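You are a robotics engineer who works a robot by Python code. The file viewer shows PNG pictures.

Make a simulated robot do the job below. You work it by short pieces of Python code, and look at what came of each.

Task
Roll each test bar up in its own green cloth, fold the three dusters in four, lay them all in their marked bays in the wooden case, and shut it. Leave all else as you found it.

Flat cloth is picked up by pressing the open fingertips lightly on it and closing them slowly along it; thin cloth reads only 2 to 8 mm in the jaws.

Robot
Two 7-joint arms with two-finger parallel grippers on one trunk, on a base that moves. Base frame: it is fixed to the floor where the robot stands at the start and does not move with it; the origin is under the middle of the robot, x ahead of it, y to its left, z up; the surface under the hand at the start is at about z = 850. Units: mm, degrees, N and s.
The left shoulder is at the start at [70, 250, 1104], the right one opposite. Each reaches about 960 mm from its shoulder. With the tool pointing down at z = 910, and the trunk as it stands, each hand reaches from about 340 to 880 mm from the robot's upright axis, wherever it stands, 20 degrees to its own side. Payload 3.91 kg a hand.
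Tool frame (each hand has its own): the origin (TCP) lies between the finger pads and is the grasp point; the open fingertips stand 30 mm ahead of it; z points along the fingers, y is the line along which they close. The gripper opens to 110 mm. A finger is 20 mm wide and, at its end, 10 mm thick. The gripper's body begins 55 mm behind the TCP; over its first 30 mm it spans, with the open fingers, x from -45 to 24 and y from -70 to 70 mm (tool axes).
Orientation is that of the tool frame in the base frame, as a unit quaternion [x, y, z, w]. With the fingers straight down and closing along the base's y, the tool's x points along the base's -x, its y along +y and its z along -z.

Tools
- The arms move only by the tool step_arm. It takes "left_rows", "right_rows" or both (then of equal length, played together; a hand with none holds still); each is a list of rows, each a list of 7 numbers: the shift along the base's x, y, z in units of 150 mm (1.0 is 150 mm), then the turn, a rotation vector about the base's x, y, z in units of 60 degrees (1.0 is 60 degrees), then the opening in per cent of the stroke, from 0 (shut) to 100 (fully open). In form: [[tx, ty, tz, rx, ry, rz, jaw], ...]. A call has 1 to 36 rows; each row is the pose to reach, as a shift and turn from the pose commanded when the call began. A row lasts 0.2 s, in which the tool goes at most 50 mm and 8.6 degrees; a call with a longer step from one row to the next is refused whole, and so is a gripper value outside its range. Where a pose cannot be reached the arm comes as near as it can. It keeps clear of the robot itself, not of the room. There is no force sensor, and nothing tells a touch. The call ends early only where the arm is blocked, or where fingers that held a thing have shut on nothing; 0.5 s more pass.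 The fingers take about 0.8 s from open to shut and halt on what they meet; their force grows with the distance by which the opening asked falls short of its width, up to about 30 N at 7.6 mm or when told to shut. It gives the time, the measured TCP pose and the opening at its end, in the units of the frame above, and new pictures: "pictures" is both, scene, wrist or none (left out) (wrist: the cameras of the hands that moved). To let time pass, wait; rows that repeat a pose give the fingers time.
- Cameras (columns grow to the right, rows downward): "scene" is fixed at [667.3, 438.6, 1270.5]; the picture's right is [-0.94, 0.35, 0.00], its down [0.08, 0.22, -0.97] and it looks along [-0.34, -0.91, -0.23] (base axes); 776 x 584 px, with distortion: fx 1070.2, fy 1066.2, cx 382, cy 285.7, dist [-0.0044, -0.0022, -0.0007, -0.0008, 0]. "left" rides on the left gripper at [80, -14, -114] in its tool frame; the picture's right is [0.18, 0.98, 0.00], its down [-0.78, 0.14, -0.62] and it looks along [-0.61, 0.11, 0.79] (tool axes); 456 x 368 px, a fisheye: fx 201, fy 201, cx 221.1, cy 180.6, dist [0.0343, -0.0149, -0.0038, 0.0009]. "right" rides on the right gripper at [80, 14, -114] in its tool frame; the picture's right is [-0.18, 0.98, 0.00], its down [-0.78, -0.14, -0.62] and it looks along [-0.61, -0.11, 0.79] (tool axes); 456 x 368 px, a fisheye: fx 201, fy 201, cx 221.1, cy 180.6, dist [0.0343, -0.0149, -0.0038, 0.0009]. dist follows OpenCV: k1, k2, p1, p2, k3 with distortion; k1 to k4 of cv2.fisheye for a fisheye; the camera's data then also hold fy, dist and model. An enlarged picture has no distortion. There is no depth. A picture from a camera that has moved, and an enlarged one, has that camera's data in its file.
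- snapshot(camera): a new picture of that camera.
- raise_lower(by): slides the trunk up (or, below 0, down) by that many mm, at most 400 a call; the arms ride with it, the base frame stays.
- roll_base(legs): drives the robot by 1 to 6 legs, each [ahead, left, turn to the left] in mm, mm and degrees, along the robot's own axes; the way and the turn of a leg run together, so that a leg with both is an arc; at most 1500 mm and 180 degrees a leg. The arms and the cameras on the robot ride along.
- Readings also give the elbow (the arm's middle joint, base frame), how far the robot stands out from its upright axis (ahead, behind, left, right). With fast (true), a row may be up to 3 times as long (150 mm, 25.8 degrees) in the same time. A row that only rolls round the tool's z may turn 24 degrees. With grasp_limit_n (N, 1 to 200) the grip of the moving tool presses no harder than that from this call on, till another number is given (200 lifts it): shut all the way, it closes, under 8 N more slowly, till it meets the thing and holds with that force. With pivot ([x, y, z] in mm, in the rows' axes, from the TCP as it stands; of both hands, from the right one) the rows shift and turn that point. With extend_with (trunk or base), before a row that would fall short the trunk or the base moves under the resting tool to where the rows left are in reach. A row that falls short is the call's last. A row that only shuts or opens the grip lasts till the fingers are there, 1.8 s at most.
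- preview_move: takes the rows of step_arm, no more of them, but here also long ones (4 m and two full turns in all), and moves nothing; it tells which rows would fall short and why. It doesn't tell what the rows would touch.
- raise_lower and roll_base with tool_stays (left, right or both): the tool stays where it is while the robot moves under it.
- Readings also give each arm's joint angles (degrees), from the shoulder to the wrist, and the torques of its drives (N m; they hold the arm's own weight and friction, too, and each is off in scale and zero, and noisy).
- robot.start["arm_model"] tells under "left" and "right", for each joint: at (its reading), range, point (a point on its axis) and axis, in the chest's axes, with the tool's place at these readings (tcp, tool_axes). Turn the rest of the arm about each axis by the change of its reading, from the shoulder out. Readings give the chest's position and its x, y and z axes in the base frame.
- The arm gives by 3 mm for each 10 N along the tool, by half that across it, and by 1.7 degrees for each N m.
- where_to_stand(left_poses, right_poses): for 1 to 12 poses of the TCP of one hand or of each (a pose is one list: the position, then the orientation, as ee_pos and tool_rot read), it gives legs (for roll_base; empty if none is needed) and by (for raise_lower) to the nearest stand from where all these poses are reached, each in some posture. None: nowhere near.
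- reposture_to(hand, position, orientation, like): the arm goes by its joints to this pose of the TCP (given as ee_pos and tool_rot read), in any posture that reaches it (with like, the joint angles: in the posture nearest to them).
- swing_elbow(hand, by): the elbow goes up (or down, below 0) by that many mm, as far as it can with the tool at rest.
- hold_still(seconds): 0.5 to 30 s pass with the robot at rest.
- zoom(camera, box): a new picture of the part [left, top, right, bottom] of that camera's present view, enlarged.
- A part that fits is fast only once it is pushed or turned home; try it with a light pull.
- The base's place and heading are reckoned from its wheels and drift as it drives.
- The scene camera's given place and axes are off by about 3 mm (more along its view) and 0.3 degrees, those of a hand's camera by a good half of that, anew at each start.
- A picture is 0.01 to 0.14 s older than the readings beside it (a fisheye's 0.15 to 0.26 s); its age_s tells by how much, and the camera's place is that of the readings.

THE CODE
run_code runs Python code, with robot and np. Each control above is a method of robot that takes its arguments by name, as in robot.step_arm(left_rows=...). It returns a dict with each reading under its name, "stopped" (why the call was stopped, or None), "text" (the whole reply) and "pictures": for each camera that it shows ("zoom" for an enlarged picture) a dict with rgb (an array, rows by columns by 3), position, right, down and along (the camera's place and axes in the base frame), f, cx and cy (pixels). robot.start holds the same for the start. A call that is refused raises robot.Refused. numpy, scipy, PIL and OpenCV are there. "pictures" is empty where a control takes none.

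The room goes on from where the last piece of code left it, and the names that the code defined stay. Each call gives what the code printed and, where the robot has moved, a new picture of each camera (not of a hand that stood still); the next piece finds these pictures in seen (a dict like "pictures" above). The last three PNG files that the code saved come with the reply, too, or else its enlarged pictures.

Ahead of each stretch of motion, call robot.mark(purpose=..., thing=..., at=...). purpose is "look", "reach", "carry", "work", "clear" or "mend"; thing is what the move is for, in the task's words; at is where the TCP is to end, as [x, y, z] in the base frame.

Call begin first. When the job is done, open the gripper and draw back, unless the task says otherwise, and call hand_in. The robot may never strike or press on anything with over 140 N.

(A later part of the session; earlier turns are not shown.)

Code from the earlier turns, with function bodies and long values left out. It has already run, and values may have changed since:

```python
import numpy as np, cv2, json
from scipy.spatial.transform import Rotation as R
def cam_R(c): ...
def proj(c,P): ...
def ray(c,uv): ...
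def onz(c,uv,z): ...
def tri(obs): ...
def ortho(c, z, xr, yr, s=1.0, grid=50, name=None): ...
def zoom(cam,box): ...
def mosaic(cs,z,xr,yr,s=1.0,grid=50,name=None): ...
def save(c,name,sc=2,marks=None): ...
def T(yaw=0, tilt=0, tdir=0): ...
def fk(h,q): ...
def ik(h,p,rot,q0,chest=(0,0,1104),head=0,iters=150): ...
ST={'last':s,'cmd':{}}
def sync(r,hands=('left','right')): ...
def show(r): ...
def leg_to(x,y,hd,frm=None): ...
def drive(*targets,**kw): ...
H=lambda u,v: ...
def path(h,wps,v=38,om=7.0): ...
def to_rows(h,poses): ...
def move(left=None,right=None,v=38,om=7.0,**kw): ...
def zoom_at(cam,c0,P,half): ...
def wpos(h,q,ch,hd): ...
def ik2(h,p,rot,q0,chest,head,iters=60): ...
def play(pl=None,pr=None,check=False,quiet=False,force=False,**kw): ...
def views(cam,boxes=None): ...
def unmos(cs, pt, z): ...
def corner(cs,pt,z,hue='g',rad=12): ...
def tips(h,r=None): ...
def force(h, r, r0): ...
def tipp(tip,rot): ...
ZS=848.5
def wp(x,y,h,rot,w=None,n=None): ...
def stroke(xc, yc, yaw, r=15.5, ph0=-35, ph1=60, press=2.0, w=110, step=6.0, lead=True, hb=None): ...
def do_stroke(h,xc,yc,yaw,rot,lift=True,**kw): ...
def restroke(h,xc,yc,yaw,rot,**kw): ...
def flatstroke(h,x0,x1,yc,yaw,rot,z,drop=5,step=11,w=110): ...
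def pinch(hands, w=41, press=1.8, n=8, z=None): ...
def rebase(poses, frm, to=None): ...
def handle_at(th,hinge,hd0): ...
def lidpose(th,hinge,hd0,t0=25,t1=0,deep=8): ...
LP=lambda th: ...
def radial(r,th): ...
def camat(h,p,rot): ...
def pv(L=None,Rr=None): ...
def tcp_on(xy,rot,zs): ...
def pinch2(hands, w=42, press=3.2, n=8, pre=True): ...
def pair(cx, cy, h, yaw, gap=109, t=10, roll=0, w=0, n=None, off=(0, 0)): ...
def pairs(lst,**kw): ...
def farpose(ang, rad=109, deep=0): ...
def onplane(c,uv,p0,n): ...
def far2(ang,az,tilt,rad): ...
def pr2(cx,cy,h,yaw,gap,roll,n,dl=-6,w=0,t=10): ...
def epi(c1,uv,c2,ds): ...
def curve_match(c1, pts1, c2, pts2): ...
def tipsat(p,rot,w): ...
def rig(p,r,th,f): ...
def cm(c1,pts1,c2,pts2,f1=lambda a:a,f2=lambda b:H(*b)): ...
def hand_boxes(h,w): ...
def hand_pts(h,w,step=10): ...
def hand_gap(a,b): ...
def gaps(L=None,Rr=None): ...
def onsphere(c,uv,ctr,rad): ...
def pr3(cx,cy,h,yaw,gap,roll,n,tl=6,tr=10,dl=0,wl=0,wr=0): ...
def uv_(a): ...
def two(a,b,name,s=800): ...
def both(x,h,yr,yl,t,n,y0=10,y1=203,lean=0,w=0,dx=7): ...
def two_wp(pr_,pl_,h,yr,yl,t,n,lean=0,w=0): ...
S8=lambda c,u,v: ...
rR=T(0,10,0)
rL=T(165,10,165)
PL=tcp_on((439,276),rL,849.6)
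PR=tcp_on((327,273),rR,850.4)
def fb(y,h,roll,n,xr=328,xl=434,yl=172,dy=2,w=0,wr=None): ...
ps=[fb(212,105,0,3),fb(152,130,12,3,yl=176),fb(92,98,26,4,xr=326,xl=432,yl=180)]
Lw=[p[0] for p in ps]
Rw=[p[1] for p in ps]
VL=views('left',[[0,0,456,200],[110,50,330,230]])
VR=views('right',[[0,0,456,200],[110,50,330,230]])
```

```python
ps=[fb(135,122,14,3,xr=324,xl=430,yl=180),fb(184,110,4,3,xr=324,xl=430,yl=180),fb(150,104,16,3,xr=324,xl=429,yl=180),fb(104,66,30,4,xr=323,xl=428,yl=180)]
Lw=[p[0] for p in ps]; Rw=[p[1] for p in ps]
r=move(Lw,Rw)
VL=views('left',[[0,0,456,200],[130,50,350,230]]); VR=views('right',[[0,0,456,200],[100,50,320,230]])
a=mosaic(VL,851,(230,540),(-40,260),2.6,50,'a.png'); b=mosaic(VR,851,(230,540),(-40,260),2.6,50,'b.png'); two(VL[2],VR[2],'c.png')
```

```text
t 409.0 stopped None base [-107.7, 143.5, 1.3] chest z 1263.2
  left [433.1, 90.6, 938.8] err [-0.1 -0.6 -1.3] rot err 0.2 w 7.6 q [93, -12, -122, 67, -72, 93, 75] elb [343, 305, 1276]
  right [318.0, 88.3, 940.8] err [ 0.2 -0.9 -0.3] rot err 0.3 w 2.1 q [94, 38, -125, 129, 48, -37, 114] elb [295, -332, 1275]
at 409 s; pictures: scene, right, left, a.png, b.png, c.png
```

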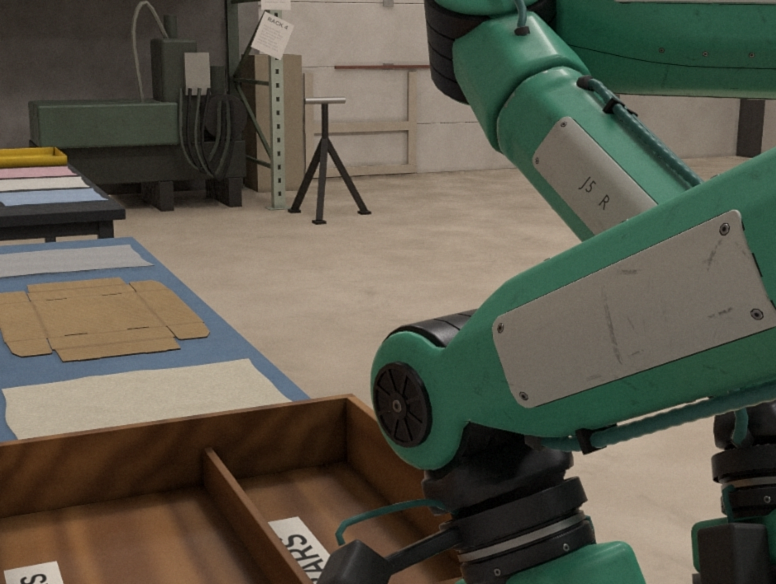

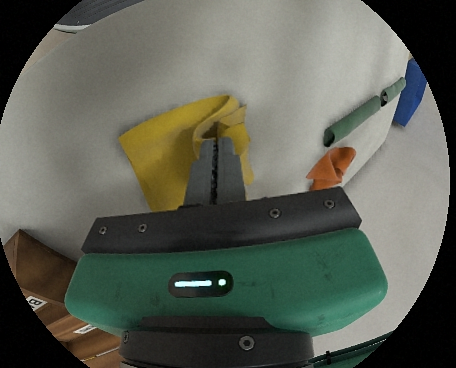

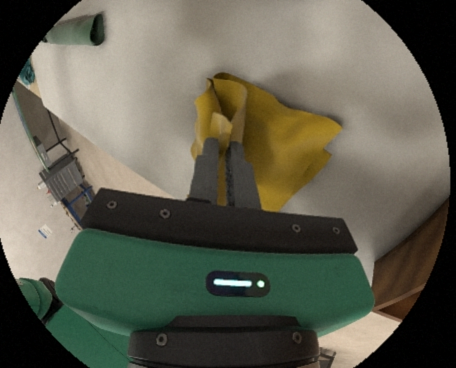

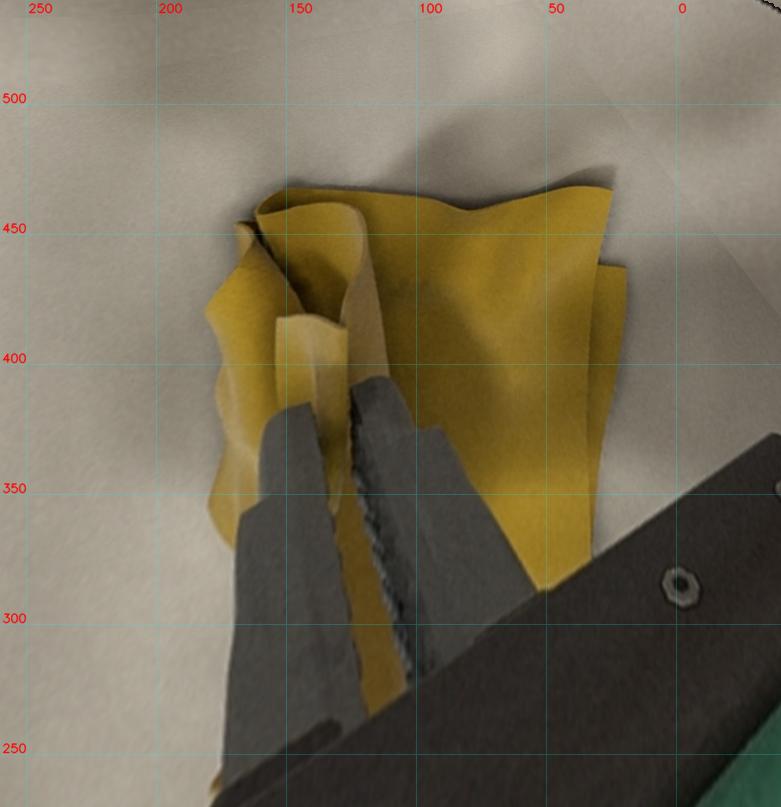

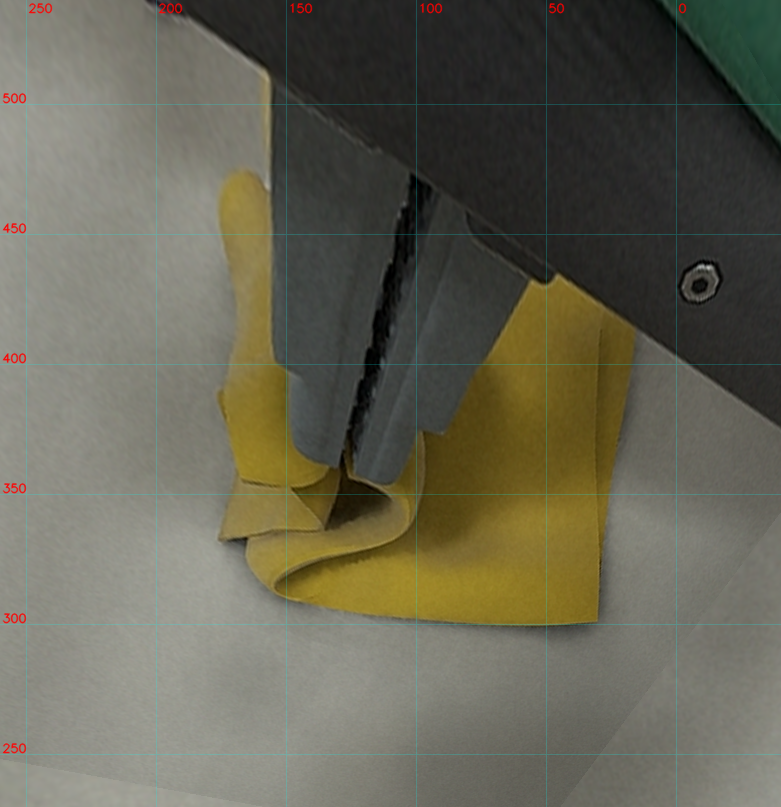

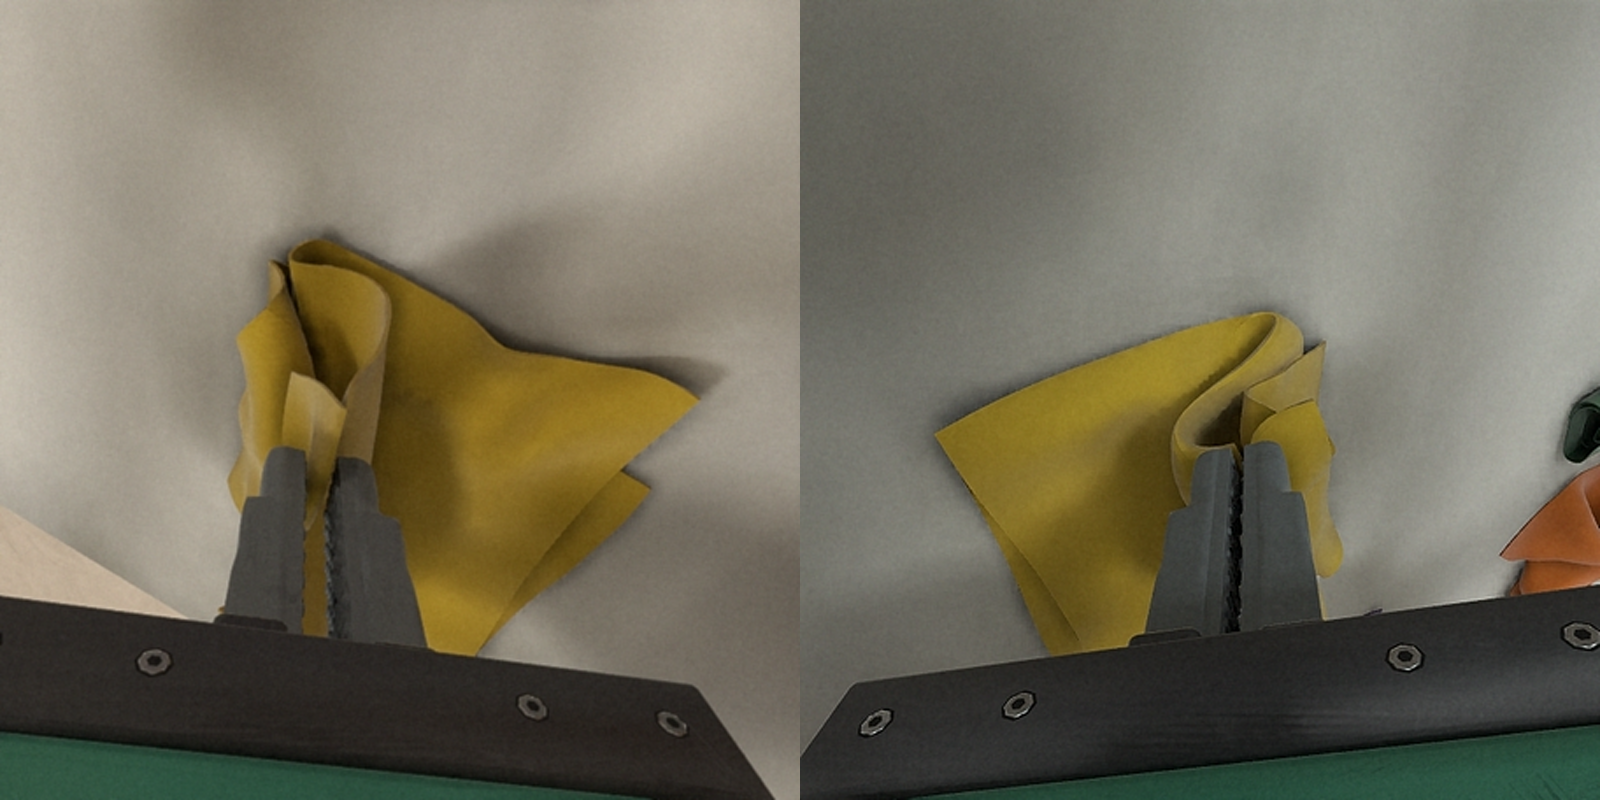

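```python
ps=[fb(76,38,32,3,xr=323,xl=428,yl=180),fb(68,24,32,2,xr=323,xl=428,yl=180),fb(62,28,30,3,xr=323,xl=428,yl=180,w=32),fb(22,52,22,3,xr=323,xl=428,yl=180,w=38),fb(40,115,8,3,xr=318,xl=440,yl=180,w=42),fb(105,135,0,3,xr=315,xl=455,yl=180,w=42)]
Lw=[p[0] for p in ps]; Rw=[p[1] for p in ps]
r=move(Lw,Rw)
VL=views('left',[[0,0,456,200],[130,50,330,230]]); VR=views('right',[[0,0,456,200],[110,50,310,230]])
a=mosaic(VL,858,(230,540),(-40,260),2.6,50,'a.png'); b=mosaic(VR,858,(230,540),(-40,260),2.6,50,'b.png'); two(VL[2],VR[2],'c.png')
```

```text
t 413.2 stopped None base [-107.7, 143.4, 1.2] chest z 1263.7
  left [460.7, 106.8, 1012.1] err [ 0.5 -0.2 -0.9] rot err 0.2 w 42.6 q [95, 8, -106, 82, -73, 79, 69] elb [350, 440, 1293]
  right [309.9, 104.7, 1014.0] err [ 0.1 -0.3 -0. ] rot err 0.4 w 42.8 q [104, 22, -115, 128, 78, -69, 108] elb [336, -230, 1349]
at 413 s; pictures: scene, right, left, a.png, b.png, c.png
```

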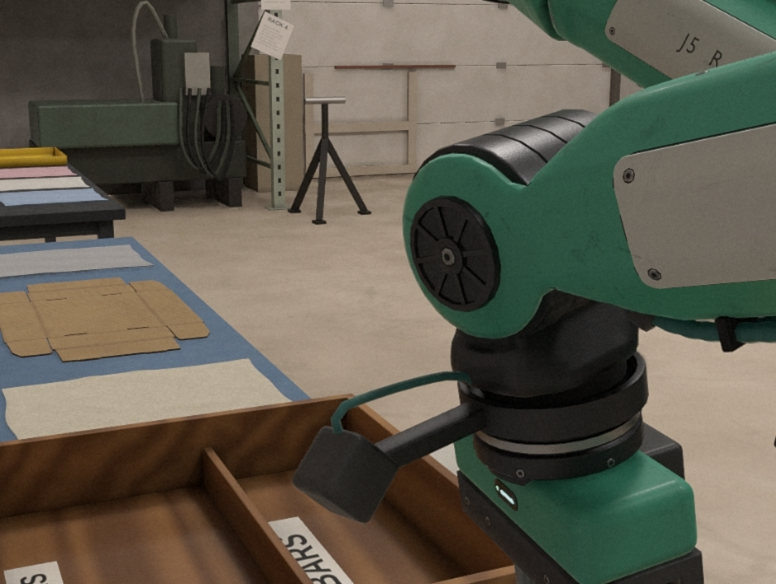

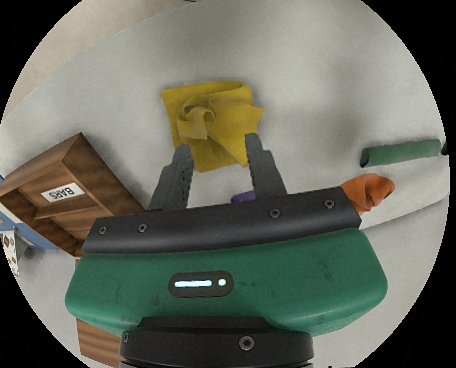

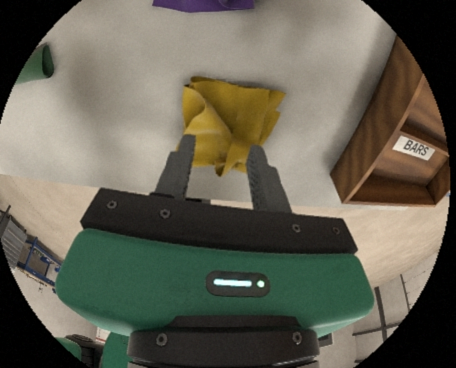

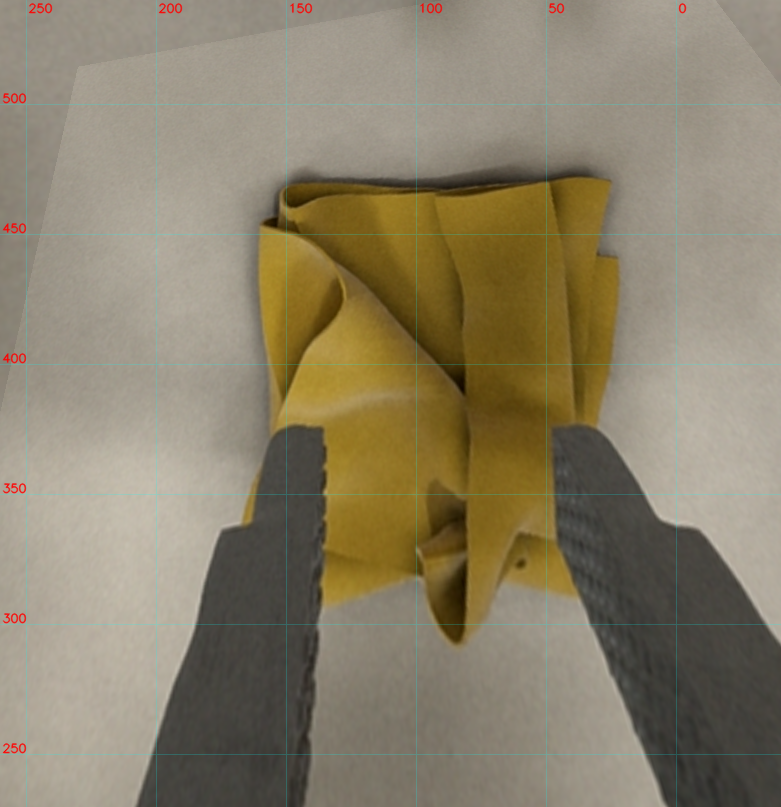

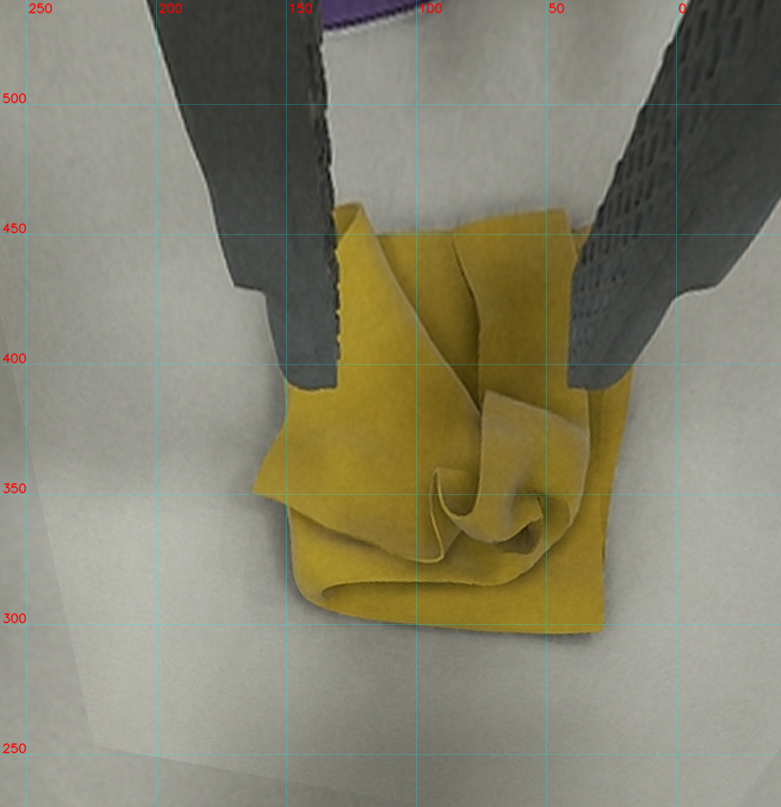

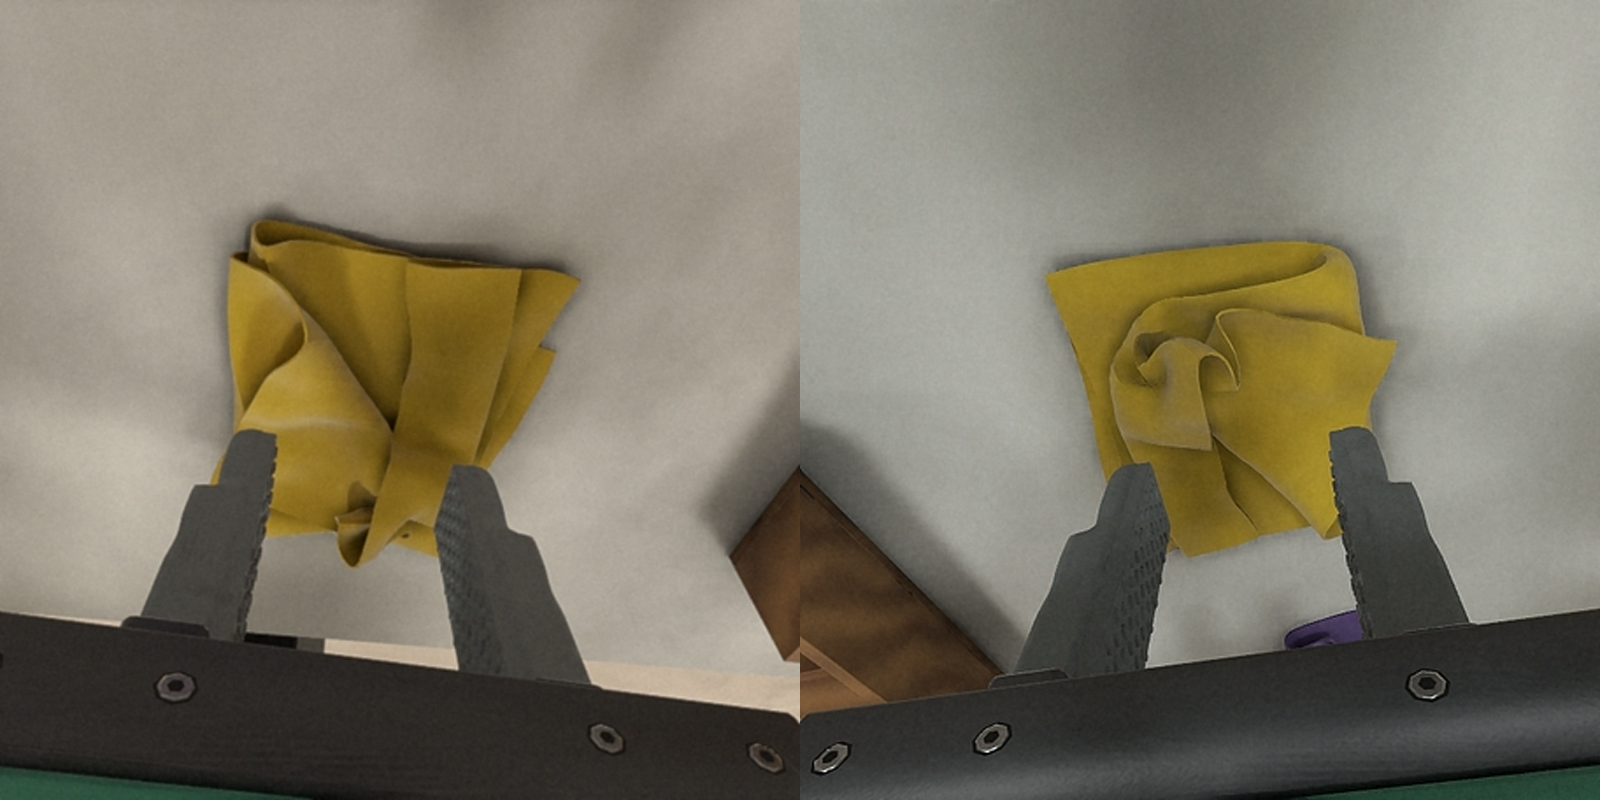

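```python
def S8(c,u,v,s=800): k=c['rgb'].shape[1]/s; return ((u+.5)*k-.5,(v+.5)*k-.5)
A,B=VL[2],VR[2]
for nm,a,b in [('hem corner',(408,258),(458,527)),('hem fold end',(520,268),(386,556)),('M tip',(352,566),(410,447)),('kink',(338,520),(438,388)),('K',(212,487),(597,340)),('M lower',(437,553),(247,274)),('flap roll end',(305,325),(527,538))]:
    print(nm,tri([(A,S8(A,*a)),(B,S8(B,*b))]))
z1=zoom('right',[165,80,265,180]); z2=zoom('left',[180,80,280,180]); two(z2,z1,'a.png')
```

```text
hem corner (array([459.9,  88. , 841.7]), array([2.9, 2.9]))
hem fold end (array([466.9,  43.6, 848.8]), array([3.4, 3.4]))
M tip (array([349.4,  87.5, 913. ]), array([4.9, 4.9]))
kink (array([346.7,  97.3, 879.9]), array([2.7, 2.7]))
K (array([345.3, 162.9, 867.8]), array([1.3, 1.3]))
M lower (array([300.8,  30.3, 846.3]), array([4.6, 4.6]))
flap roll end (array([441.9, 125.5, 877.8]), array([2.4, 2.4]))
at 413 s; pictures: a.png
```

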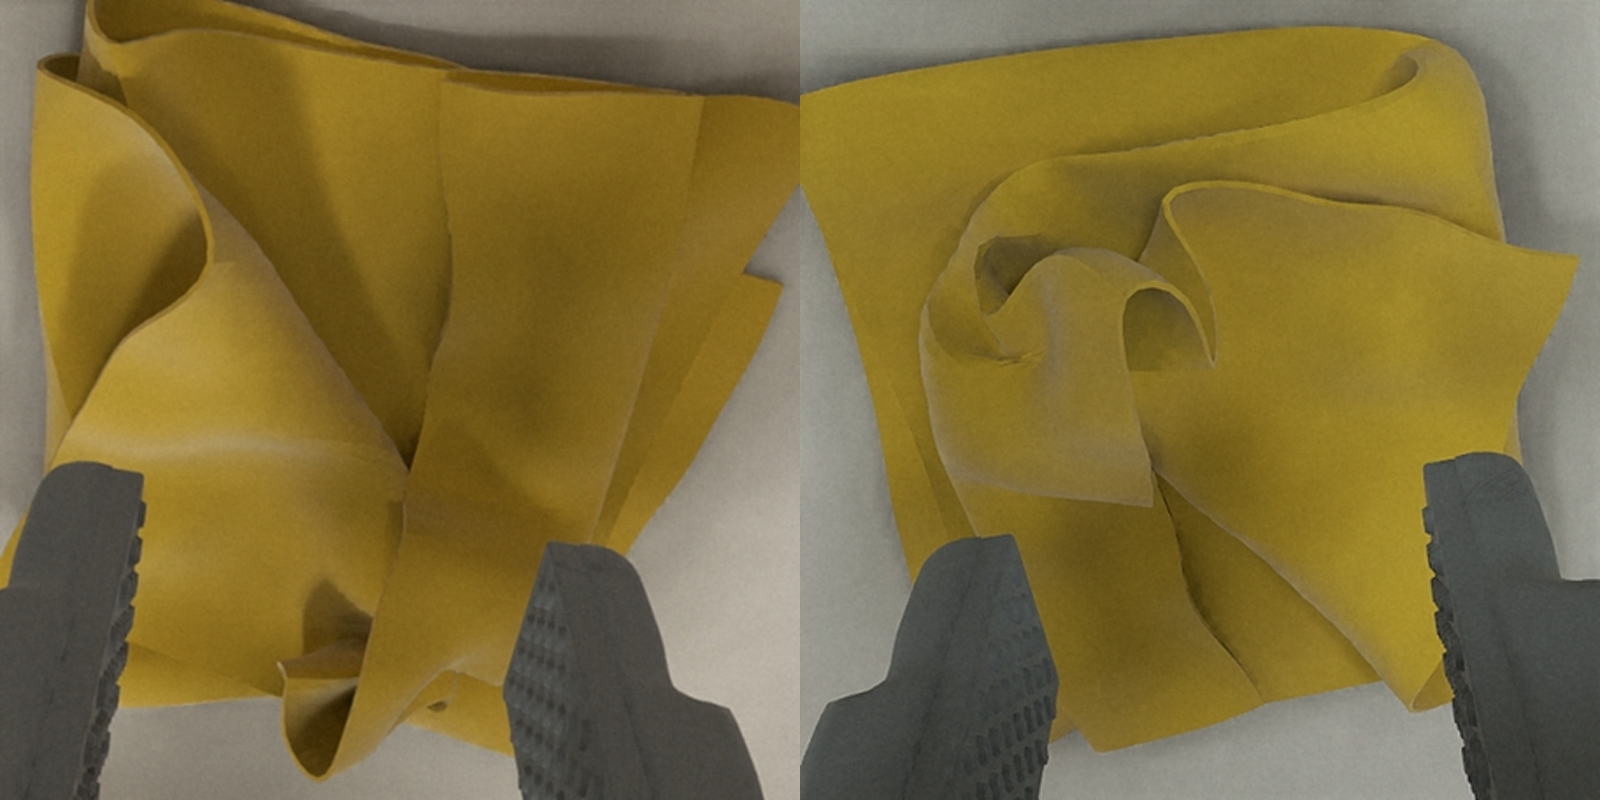

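```python
rA=T(220,35,220); PA=tcp_on((440,147),rA,ZS+5.5)
rS=T(0,15,0)
Lw=[(PA+[0,0,45],rA,0,6),(PA,rA,0,3)]
Rw=[wp(372,108,75,rS,0,6),wp(388,108,26,rS,0,3),wp(392,100,13,rS,0,2),wp(390,60,12,rS,0,3),wp(385,18,10,rS,0,3),wp(380,-12,11,rS,0,3),wp(350,5,80,T(0,10,0),0,3),wp(320,70,120,T(0,10,0),30,3)]
print(gaps(Lw,Rw))
robot.mark(purpose='work',thing='yellow duster',at=[float(v) for v in Rw[5][0]])
r=move(Lw,Rw)
VR=views('right',[[0,0,456,200],[130,50,330,230]]); zl=zoom('left',[130,70,360,260])
b=mosaic(VR,858,(230,540),(-60,240),2.6,50,'b.png'); two(zl,VR[2],'c.png') if zl['rgb'].shape==VR[2]['rgb'].shape else (save(zl,'a.png',2),save(VR[2],'c.png',2))
```

```text
[72, 65, 59, 54, 51, 50, 48, 45, 42, 40, 41, 44, 50, 59, 70, 80, 90, 100, 108, 113, 115, 122, 133, 138, 134, 126]
t 419.0 stopped None base [-107.7, 143.5, 1.2] chest z 1263.8
  left [453.9, 157.9, 883.2] err [ 0.7 -0.2 -1.1] rot err 0.2 w 0.0 q [78, 18, -106, 73, -59, 68, 83] elb [329, 506, 1179]
  right [315.3, 70.0, 997.4] err [ 0.5 -0.  -0.6] rot err 0.1 w 29.8 q [100, 29, -114, 129, 74, -72, 104] elb [325, -273, 1317]
at 419 s; pictures: scene, right, left, b.png, c.png
```

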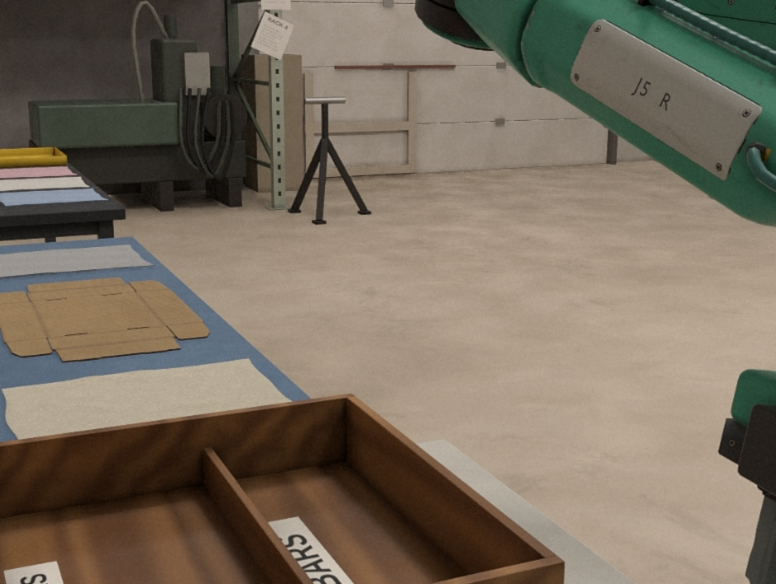

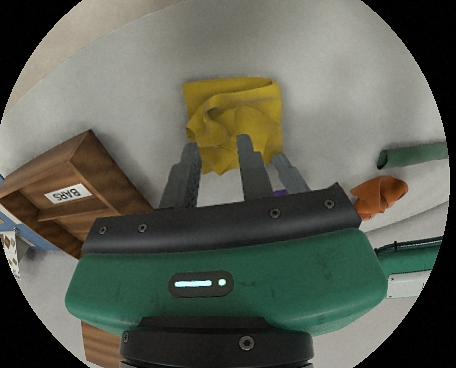

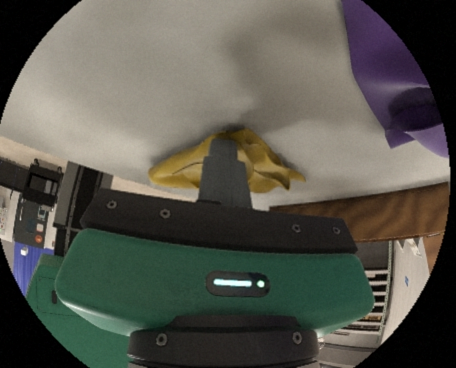

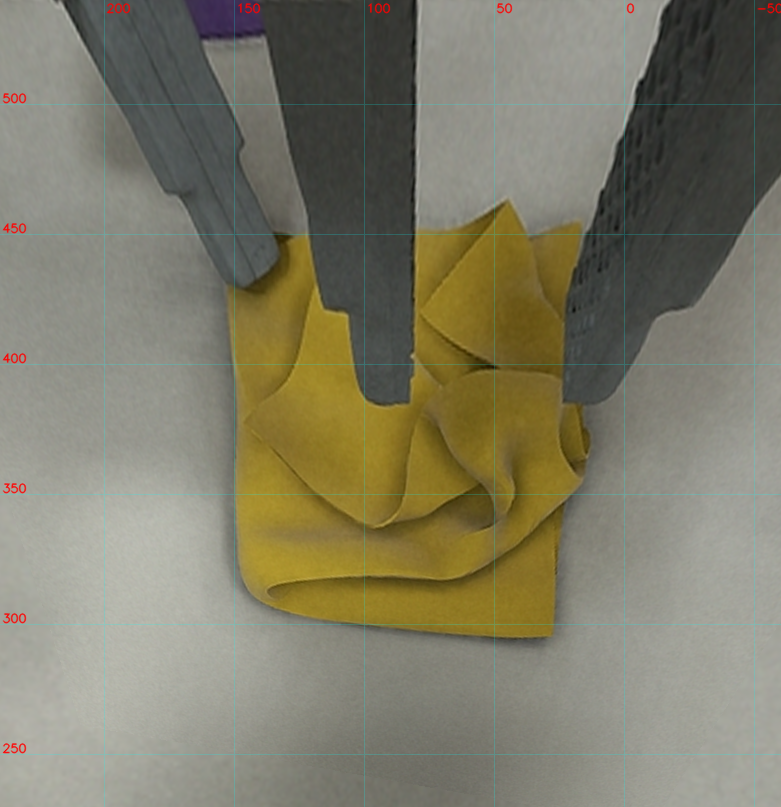

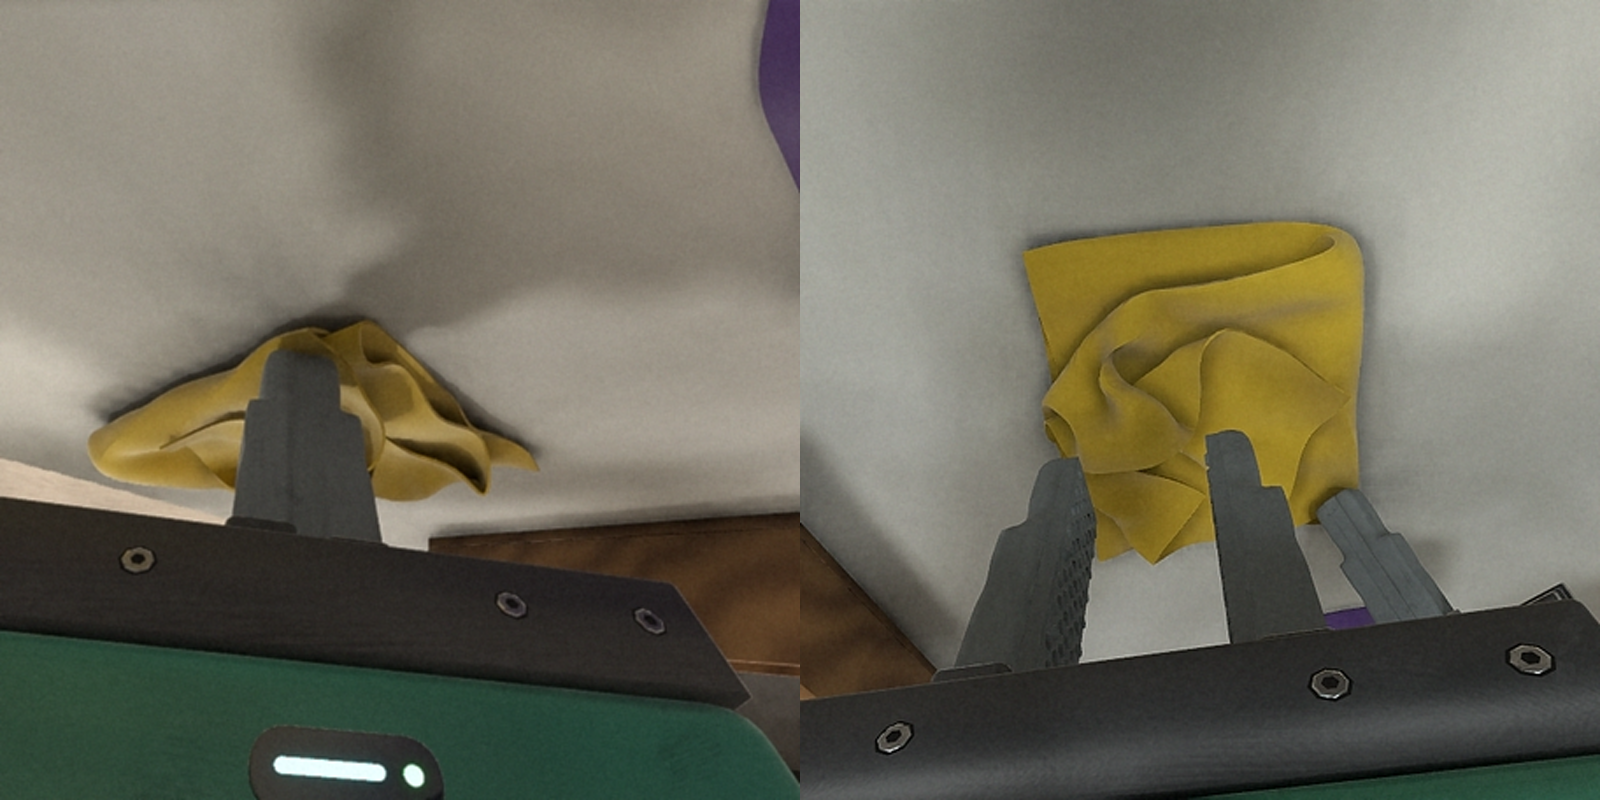

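```python
am=robot.start['arm_model']
print([j['range'] for j in am['left']['joints']] if 'joints' in am['left'] else am['left'])
def flat(h,tip,lean,t=14,yaw=0):
    rot=R.from_euler('z',yaw,degrees=True)*R.from_euler('y',-lean,degrees=True)*T(90,t,270 if h=='left' else 90)
    return tipp(tip,rot),rot
def pose7(p): return [*map(float,p[0]),*map(float,p[1].as_quat())]
for lean in (60,70,80):
    Lp=[pose7(flat('left',[197,180,851],lean)),pose7(flat('left',[140,180,870],lean)),pose7(flat('left',[330,180,1000],10)),pose7(flat('left',[450,180,875],-25))]
    Rp=[pose7(flat('right',[197,75,851],lean)),pose7(flat('right',[140,75,870],lean)),pose7(flat('right',[330,75,1000],10)),pose7(flat('right',[450,75,875],-25))]
    print(lean,robot.where_to_stand(left_poses=Lp,right_poses=Rp)['text'][:300])
    print(lean,'grip only',robot.where_to_stand(left_poses=Lp[:2],right_poses=Rp[:2])['text'][:300])
```

```text
{'at': [133.64, 4.19, -108.05, 64.9, -45.21, 97.69, -122.75], 'range': [[-66.0, 170.0], [-23.0, 147.0], [-147.0, 147.0], [2.0, 144.0], [-164.0, 164.0], [-115.0, 115.0], [-172.0, 172.0]], 'point': [[67.0, 176.4, 0.2], [67.0, 252.0, 0.1], [153.3, 260.9, 82.9], [360.2, 262.8, 272.7], [435.5, 174.2, 302.7], [572.6, -34.0, 336.7], [572.7, -34.0, 281.7]], 'axis': [[0.0, -1.0, 0.0018], [-0.6922, 0.0013, 0.7217], [-0.7198, -0.0744, -0.6902], [0.6417, 0.3078, -0.7025], [-0.545, 0.8274, -0.1354], [0.835, 0.5502, 0.001], [-0.0017, 0.0007, 1.0]], 'slides': [False, False, False, False, False, False, False], 'tcp': [572.9, -34.1, 146.7], 'tool_axes': [[-0.9999, -0.0111, -0.0017], [-0.0111, 0.9999, -0.0007], [0.0017, -0.0007, -1.0]]}
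60 legs: [[75.0, 0.0, 0.0]]
by: 0.0
60 grip only legs: []
by: 0.0
70 legs: []
by: 0.0
70 grip only legs: []
by: 0.0
80 legs: []
by: -100.0
80 grip only legs: []
by: 0.0
at 419 s; pictures: scene
```

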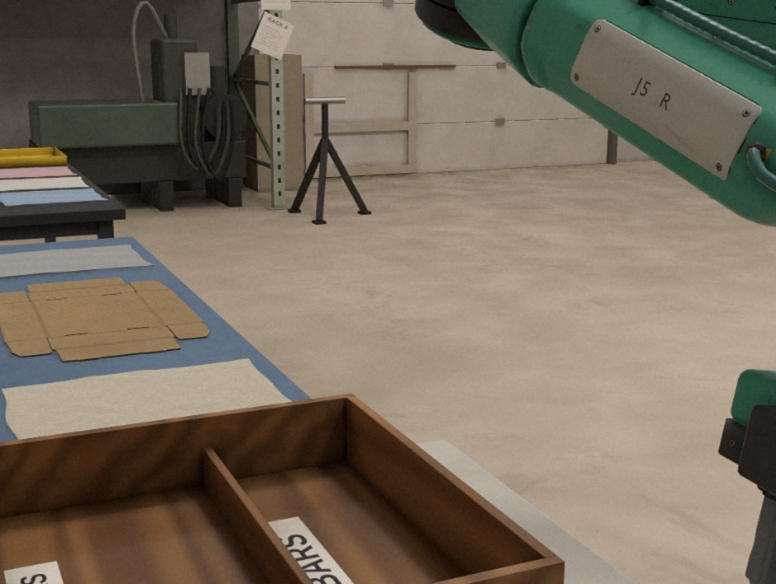

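```python
def foldpath(lean,yl=180,yr=75):
    K=[((300,1000),20),((170,920),55),((135,868),lean),((197,851),lean),((225,920),lean-20),((300,975),20),((380,960),-10),((445,875),-25)]
    return [(*flat('left',[x,yl,z],l),0) for (x,z),l in K],[(*flat('right',[x,yr,z],l),0) for (x,z),l in K]
for bx in (-108,-170,-230):
  for lean in (65,78):
    L,Rr=foldpath(lean)
    L=rebase(L,(bx,130,1.3)); Rr=rebase(Rr,(bx,130,1.3))
    L=[wp(400,200,150,T(150),0)]+L
    print(bx,lean,end=' '); move(L,Rr if 0 else None,check=True)
    print('      R',end=' '); move([wp(400,420,200,T(150),0)],Rr,check=True)
```

```text
-108 65 46 rows: left hand would fall short: row 12, 13, 14, 15, 16, 17, 18 (row 12: joint 4 at its end (1 is at the shoulder); short by 24.0 mm and 7.0 degrees; another posture of the arm reaches the last pose; with extend_with the robot looks for a place from which the rows are in reach)
      R 39 rows: right hand would fall short: row 9, 10, 11, 12, 13, 14, 15 (row 9: joint 4 at its end (1 is at the shoulder); short by 52.0 mm and 12.0 degrees; another posture of the arm reaches the last pose; with extend_with the robot looks for a place from which the rows are in reach)
-108 78 50 rows: left hand would fall short: row 12, 13, 14, 15, 16, 17, 18, 19, 20 (row 12: joint 4 at its end (1 is at the shoulder); short by 26.0 mm and 7.0 degrees; another posture of the arm reaches the last pose; with extend_with the robot looks for a place from which the rows are in reach)
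      R 43 rows: right hand would fall short: row 9, 10, 11, 12, 13, 14, 15, 16, 17 (row 9: joint 4 at its end (1 is at the shoulder); short by 57.0 mm and 12.0 degrees; another posture of the arm reaches the last pose; with extend_with the robot looks for a place from which the rows are in reach)
-170 65 46 rows: left hand would fall short: row 13, 14, 15, 16, 17 (row 13: joint 4, 5 at its end (1 is at the shoulder); short by 19.0 mm and 3.0 degrees; another posture of the arm reaches the last pose; with extend_with the robot looks for a place from which the rows are in reach)
      R 39 rows: right hand would fall short: row 10, 11 (row 10: joint 4 at its end (1 is at the shoulder); short by 62.0 mm and 10.0 degrees; another posture of the arm reaches the last pose; with extend_with the robot looks for a place from which the rows are in reach)
-170 78 50 rows: left hand would fall short: row 13, 14, 15, 16, 17, 18, 19 (row 13: joint 4, 5 at its end (1 is at the shoulder); short by 26.0 mm and 4.0 degrees; another posture of the arm reaches the last pose; with extend_with the robot looks for a place from which the rows are in reach)
      R 43 rows: right hand would fall short: row 10, 11, 12 (row 10: joint 4 at its end (1 is at the shoulder); short by 65.0 mm and 10.0 degrees; another posture of the arm reaches the last pose; with extend_with the robot looks for a place from which the rows are in reach)
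-230 65 46 rows: left hand would fall short: row 13, 14, 15, 16, 17 (row 13: joint 3, 5 at its end (1 is at the shoulder); short by 9.0 mm and 2.0 degrees; another posture of the arm reaches the last pose; with extend_with the robot looks for a place from which the rows are in reach)
      R 39 rows: every row is in reach
-230 78 50 rows: left hand would fall short: row 13, 14, 15, 16, 17, 18, 19 (row 13: joint 3, 5 at its end (1 is at the shoulder); short by 10.0 mm and 2.0 degrees; another posture of the arm reaches the last pose; with extend_with the robot looks for a place from which the rows are in reach)
      R 43 rows: every row is in reach
at 419 s; pictures: scene
```

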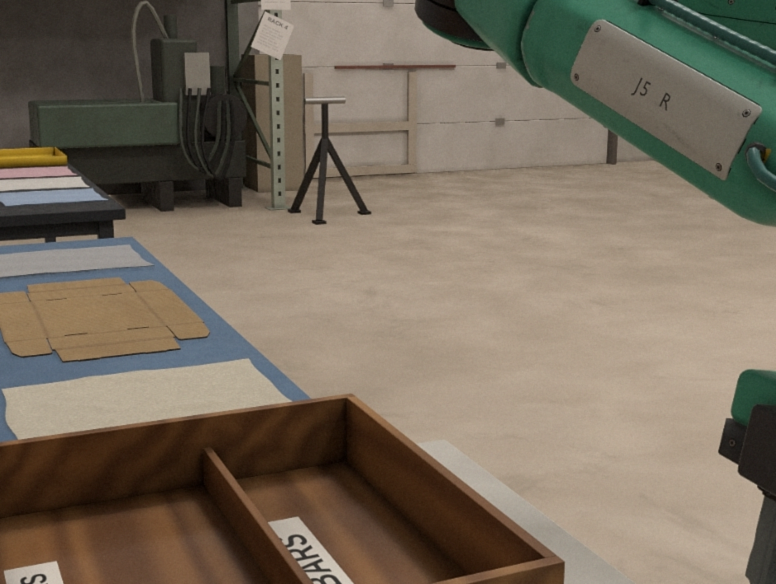

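```python
def pvt(L=None,Rr=None):
    a={}
    if L: a['left']=path('left',L)
    if Rr: a['right']=path('right',Rr)
    n=max(len(v) for v in a.values())
    for h in a: a[h]+=[a[h][-1]]*(n-len(a[h]))
    k=int(np.ceil(n/36))
    t=robot.preview_move(**{h+'_rows':to_rows(h,p[::-1][::k][::-1]) for h,p in a.items()})['text']
    return 'OK' if 'every row' in t else t[:150]
def foldpath(lean,tl=14,tr=14,yl=180,yr=75,dz=0):
    K=[((300,1000),20),((180,915),55),((145,865),lean),((197,851),lean),((225,920),lean-20),((300,975),20),((380,960),-10),((445,875),-25)]
    return [(*flat('left',[x,yl,z-dz],l,tl),0) for (x,z),l in K],[(*flat('right',[x,yr,z-dz],l,tr),0) for (x,z),l in K]
for bx in (-230,-280):
  for dz in (0,-120):
    for tl in (14,30):
      L,Rr=foldpath(70,tl=tl,dz=dz)
      L=[wp(400,200,150,T(150),0)]+rebase(L,(bx,130,1.3)); Rr=rebase(Rr,(bx,130,1.3))
      print(bx,dz,tl,'L',pvt(L,[wp(400,-300,200,T(0),0)]),'| R',pvt([wp(400,420,200,T(150),0)],Rr) if tl==14 else '')
```

```text
-230 0 14 L left hand would fall short: row 13, 14, 15, 16, 17, 18 (row 13: joint 3, 5 at its end (1 is at the shoulder); short by 10.0 mm and 2.0 degrees; anothe | R OK
-230 0 30 L left hand would fall short: row 14, 15, 16, 17, 19, 20 (row 14: joint 5 at its end (1 is at the shoulder); short by 18.0 mm and 3.0 degrees; another p | R 
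-230 -120 14 L left hand would fall short: row 13, 14, 15, 16, 17 (row 13: joint 4 at its end (1 is at the shoulder); short by 15.0 mm and 2.0 degrees; another postu | R right hand would fall short: row 10, 11, 12, 13, 14, 15 (row 10: joint 4 at its end (1 is at the shoulder); short by 37.0 mm and 6.0 degrees; another 
-230 -120 30 L left hand would fall short: row 14, 15, 16, 17, 18, 19 (row 14: joint 4 at its end (1 is at the shoulder); short by 23.0 mm and 4.0 degrees; another p | R 
-280 0 14 L left hand would fall short: row 13, 14, 15, 16, 17, 18, 24 (row 13: joint 5 at its end (1 is at the shoulder); short by 14.0 mm and 2.0 degrees; the l | R right hand would fall short: row 21 (row 21: the arm is stretched; short by 8.0 mm and 1.0 degrees; the last pose is in reach with the trunk moved by 
-280 0 30 L left hand would fall short: row 25 (row 25: the arm is stretched; short by 9.0 mm and 1.0 degrees; the last pose is in reach with the trunk moved by - | R 
-280 -120 14 L left hand would fall short: row 15, 16, 17 (row 15: joint 3, 4, 5 at its end (1 is at the shoulder); short by 41.0 mm and 10.0 degrees; the last pose  | R right hand would fall short: row 11, 12 (row 11: joint 4 at its end (1 is at the shoulder); short by 28.0 mm and 6.0 degrees; another posture of the a
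-280 -120 30 L left hand would fall short: row 15, 16, 17, 18 (row 15: joint 4, 5 at its end (1 is at the shoulder); short by 37.0 mm and 10.0 degrees; another postu | R
at 419 s; pictures: scene
```

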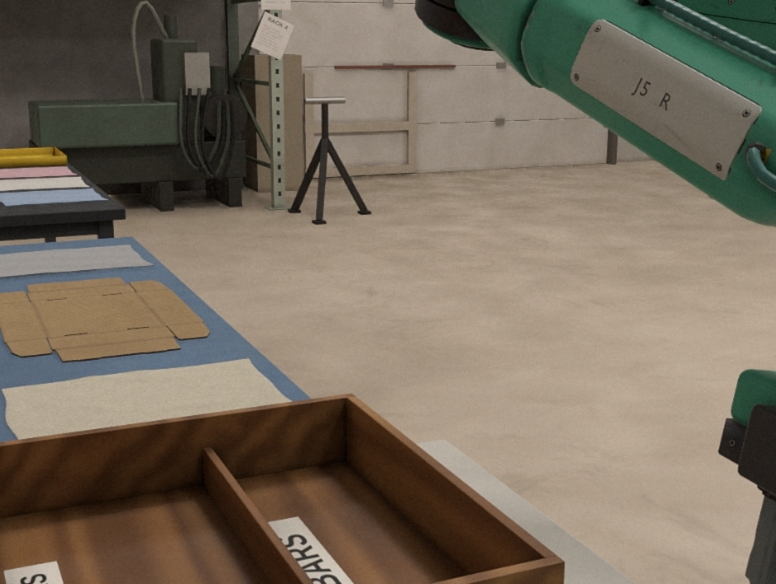

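```python
qL=ST['last']['left_joint angles'] if 'left_joint angles' in ST['last'] else None
print([k for k in ST['last'].keys()])
for bx,by in ((-240,130),(-240,190),(-260,160)):
    for lean in (55,70):
        p,rot=flat('left',[197,180,851],lean)
        print(bx,by,lean,[ik('left',p,rot,q0,chest=(bx,by,1263),head=1.3) for q0 in ([60,40,-100,120,-140,50,0],[30,50,-60,120,-20,-50,-100])])
for bx,by in ((-240,190),(-260,160),(-260,220)):
    for lean in (55,70):
      L,Rr=foldpath(lean)
      L=[wp(400,200,150,T(150),0)]+rebase(L,(bx,by,1.3)); Rr=rebase(Rr,(bx,by,1.3))
      print(bx,by,lean,'L',pvt(L,[wp(400,-300,200,T(0),0)]),'| R',pvt([wp(400,420,200,T(150),0)],Rr))
```

```text
['stopped', 'text', 'time_s', 'left_ee_pos', 'left_tool_rot', 'left_width', 'left_joint angles', 'left_joint torques', 'left_elbow', 'right_ee_pos', 'right_tool_rot', 'right_width', 'right_joint angles', 'right_joint torques', 'right_elbow', "left joints allow a turn about the tool's z of", "right joints allow a turn about the tool's z of", 'trunk travel left (down, up)', 'robot x, y, heading', 'stands out', 'chest position', 'chest axes', 'pictures']
-240 130 55 [(array([  93.,   -5., -145.,  127., -162.,   88.,   72.]), 36.0, 11.1, array([ 220.,  349., 1268.])), (array([  68.,   26., -126.,  126.,  -12.,  -85., -149.]), 0.0, 0.0, array([ 154.,  550., 1114.]))]
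-240 130 70 [(array([  90.,  -17., -145.,  125., -162.,  104.,   82.]), 101.5, 16.1, array([ 202.,  261., 1250.])), (array([  54.,   29., -120.,  122.,  -35.,  -89., -158.]), 0.0, 0.0, array([ 100.,  568., 1043.]))]
-240 190 55 [(array([  93.,  -12., -145.,  122., -162.,   87.,   71.]), 21.2, 5.2, array([ 213.,  360., 1266.])), (array([  70.,   14., -127.,  122.,   -5.,  -89., -145.]), 0.0, 0.0, array([ 184.,  534., 1118.]))]
-240 190 70 [(array([  88.,  -20., -145.,  118., -162.,  102.,   76.]), 65.0, 11.0, array([ 196.,  305., 1236.])), (array([  56.,   18., -122.,  117.,  -28.,  -94., -156.]), 0.0, 0.0, array([ 135.,  557., 1041.]))]
-260 160 55 [(array([  94.,   -7., -145.,  123., -162.,   84.,   71.]), 25.3, 8.7, array([ 199.,  365., 1273.])), (array([  71.,   20., -126.,  122.,   -7.,  -85., -147.]), 0.0, 0.0, array([ 155.,  543., 1128.]))]
-260 160 70 [(array([  90.,  -17., -145.,  120., -162.,  100.,   78.]), 80.3, 13.8, array([ 183.,  293., 1251.])), (array([  58.,   23., -121.,  118.,  -29.,  -90., -156.]), 0.0, 0.0, array([ 110.,  561., 1054.]))]
-240 190 55 L left hand would fall short: row 15, 16 (row 15: joint 3, 5 at its end (1 is at the shoulder); short by 21.0 mm and 0.0 degrees; another posture of the | R OK
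-240 190 70 L left hand would fall short: row 14, 15, 16, 17 (row 14: joint 3, 5 at its end (1 is at the shoulder); short by 11.0 mm and 2.0 degrees; another postur | R OK
-260 160 55 L left hand would fall short: row 14, 15, 16, 17, 23 (row 14: joint 3, 5 at its end (1 is at the shoulder); short by 23.0 mm and 2.0 degrees; the last p | R OK
-260 160 70 L left hand would fall short: row 14, 15, 16, 17, 18, 24 (row 14: joint 3, 5 at its end (1 is at the shoulder); short by 47.0 mm and 12.0 degrees; the l | R OK
-260 220 55 L left hand would fall short: row 16, 23 (row 16: joint 3, 5 at its end (1 is at the shoulder); short by 10.0 mm and 1.0 degrees; the last pose is in re | R OK
-260 220 70 L left hand would fall short: row 15, 16, 17, 24 (row 15: joint 3, 5 at its end (1 is at the shoulder); short by 32.0 mm and 8.0 degrees; the last pose  | R OK
at 419 s; pictures: scene
```

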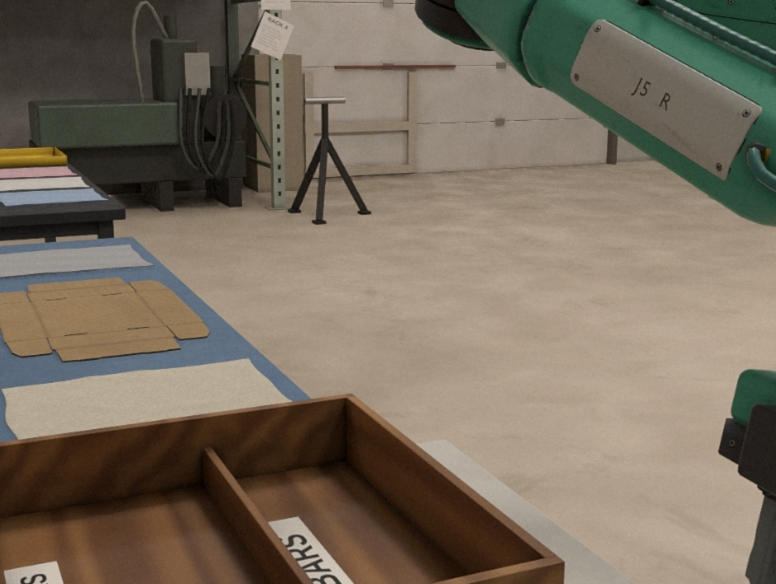

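```python
Rw=[wp(320,-100,170,T(70,15,80),50,11)]
Lw=[(PA+[0,0,55],rA,10,3),wp(375,130,70,T(195,12,210),40,4),wp(335,110,35,T(180),40,4),([335,110,885],T(180),40,2),([335,110,880.6],T(180),40,2)]
print(gaps(Lw,Rw))
robot.mark(purpose='mend',thing='yellow duster',at=[335.,110.,881.])
r=move(Lw,Rw)
zl=zoom('left',[110,60,330,240]); save(zl,'a.png',2)
```

```text
[131, 142, 150, 162, 166, 166, 165, 157, 150, 144, 137, 124, 119, 119, 120, 120, 121]
t 422.8 stopped None base [-107.7, 143.5, 1.3] chest z 1265.4
  left [336.1, 109.7, 880.9] err [ 1.1 -0.3  0.3] rot err 0.3 w 40.1 q [90, 6, -120, 103, -98, 61, 97] elb [352, 432, 1256]
  right [319.2, -108.0, 1046.7] err [ 0.5 -0.4 -0.8] rot err 0.2 w 49.8 q [111, 69, -120, 133, 93, -63, -8] elb [127, -468, 1313]
at 423 s; pictures: scene, right, left, a.png
```

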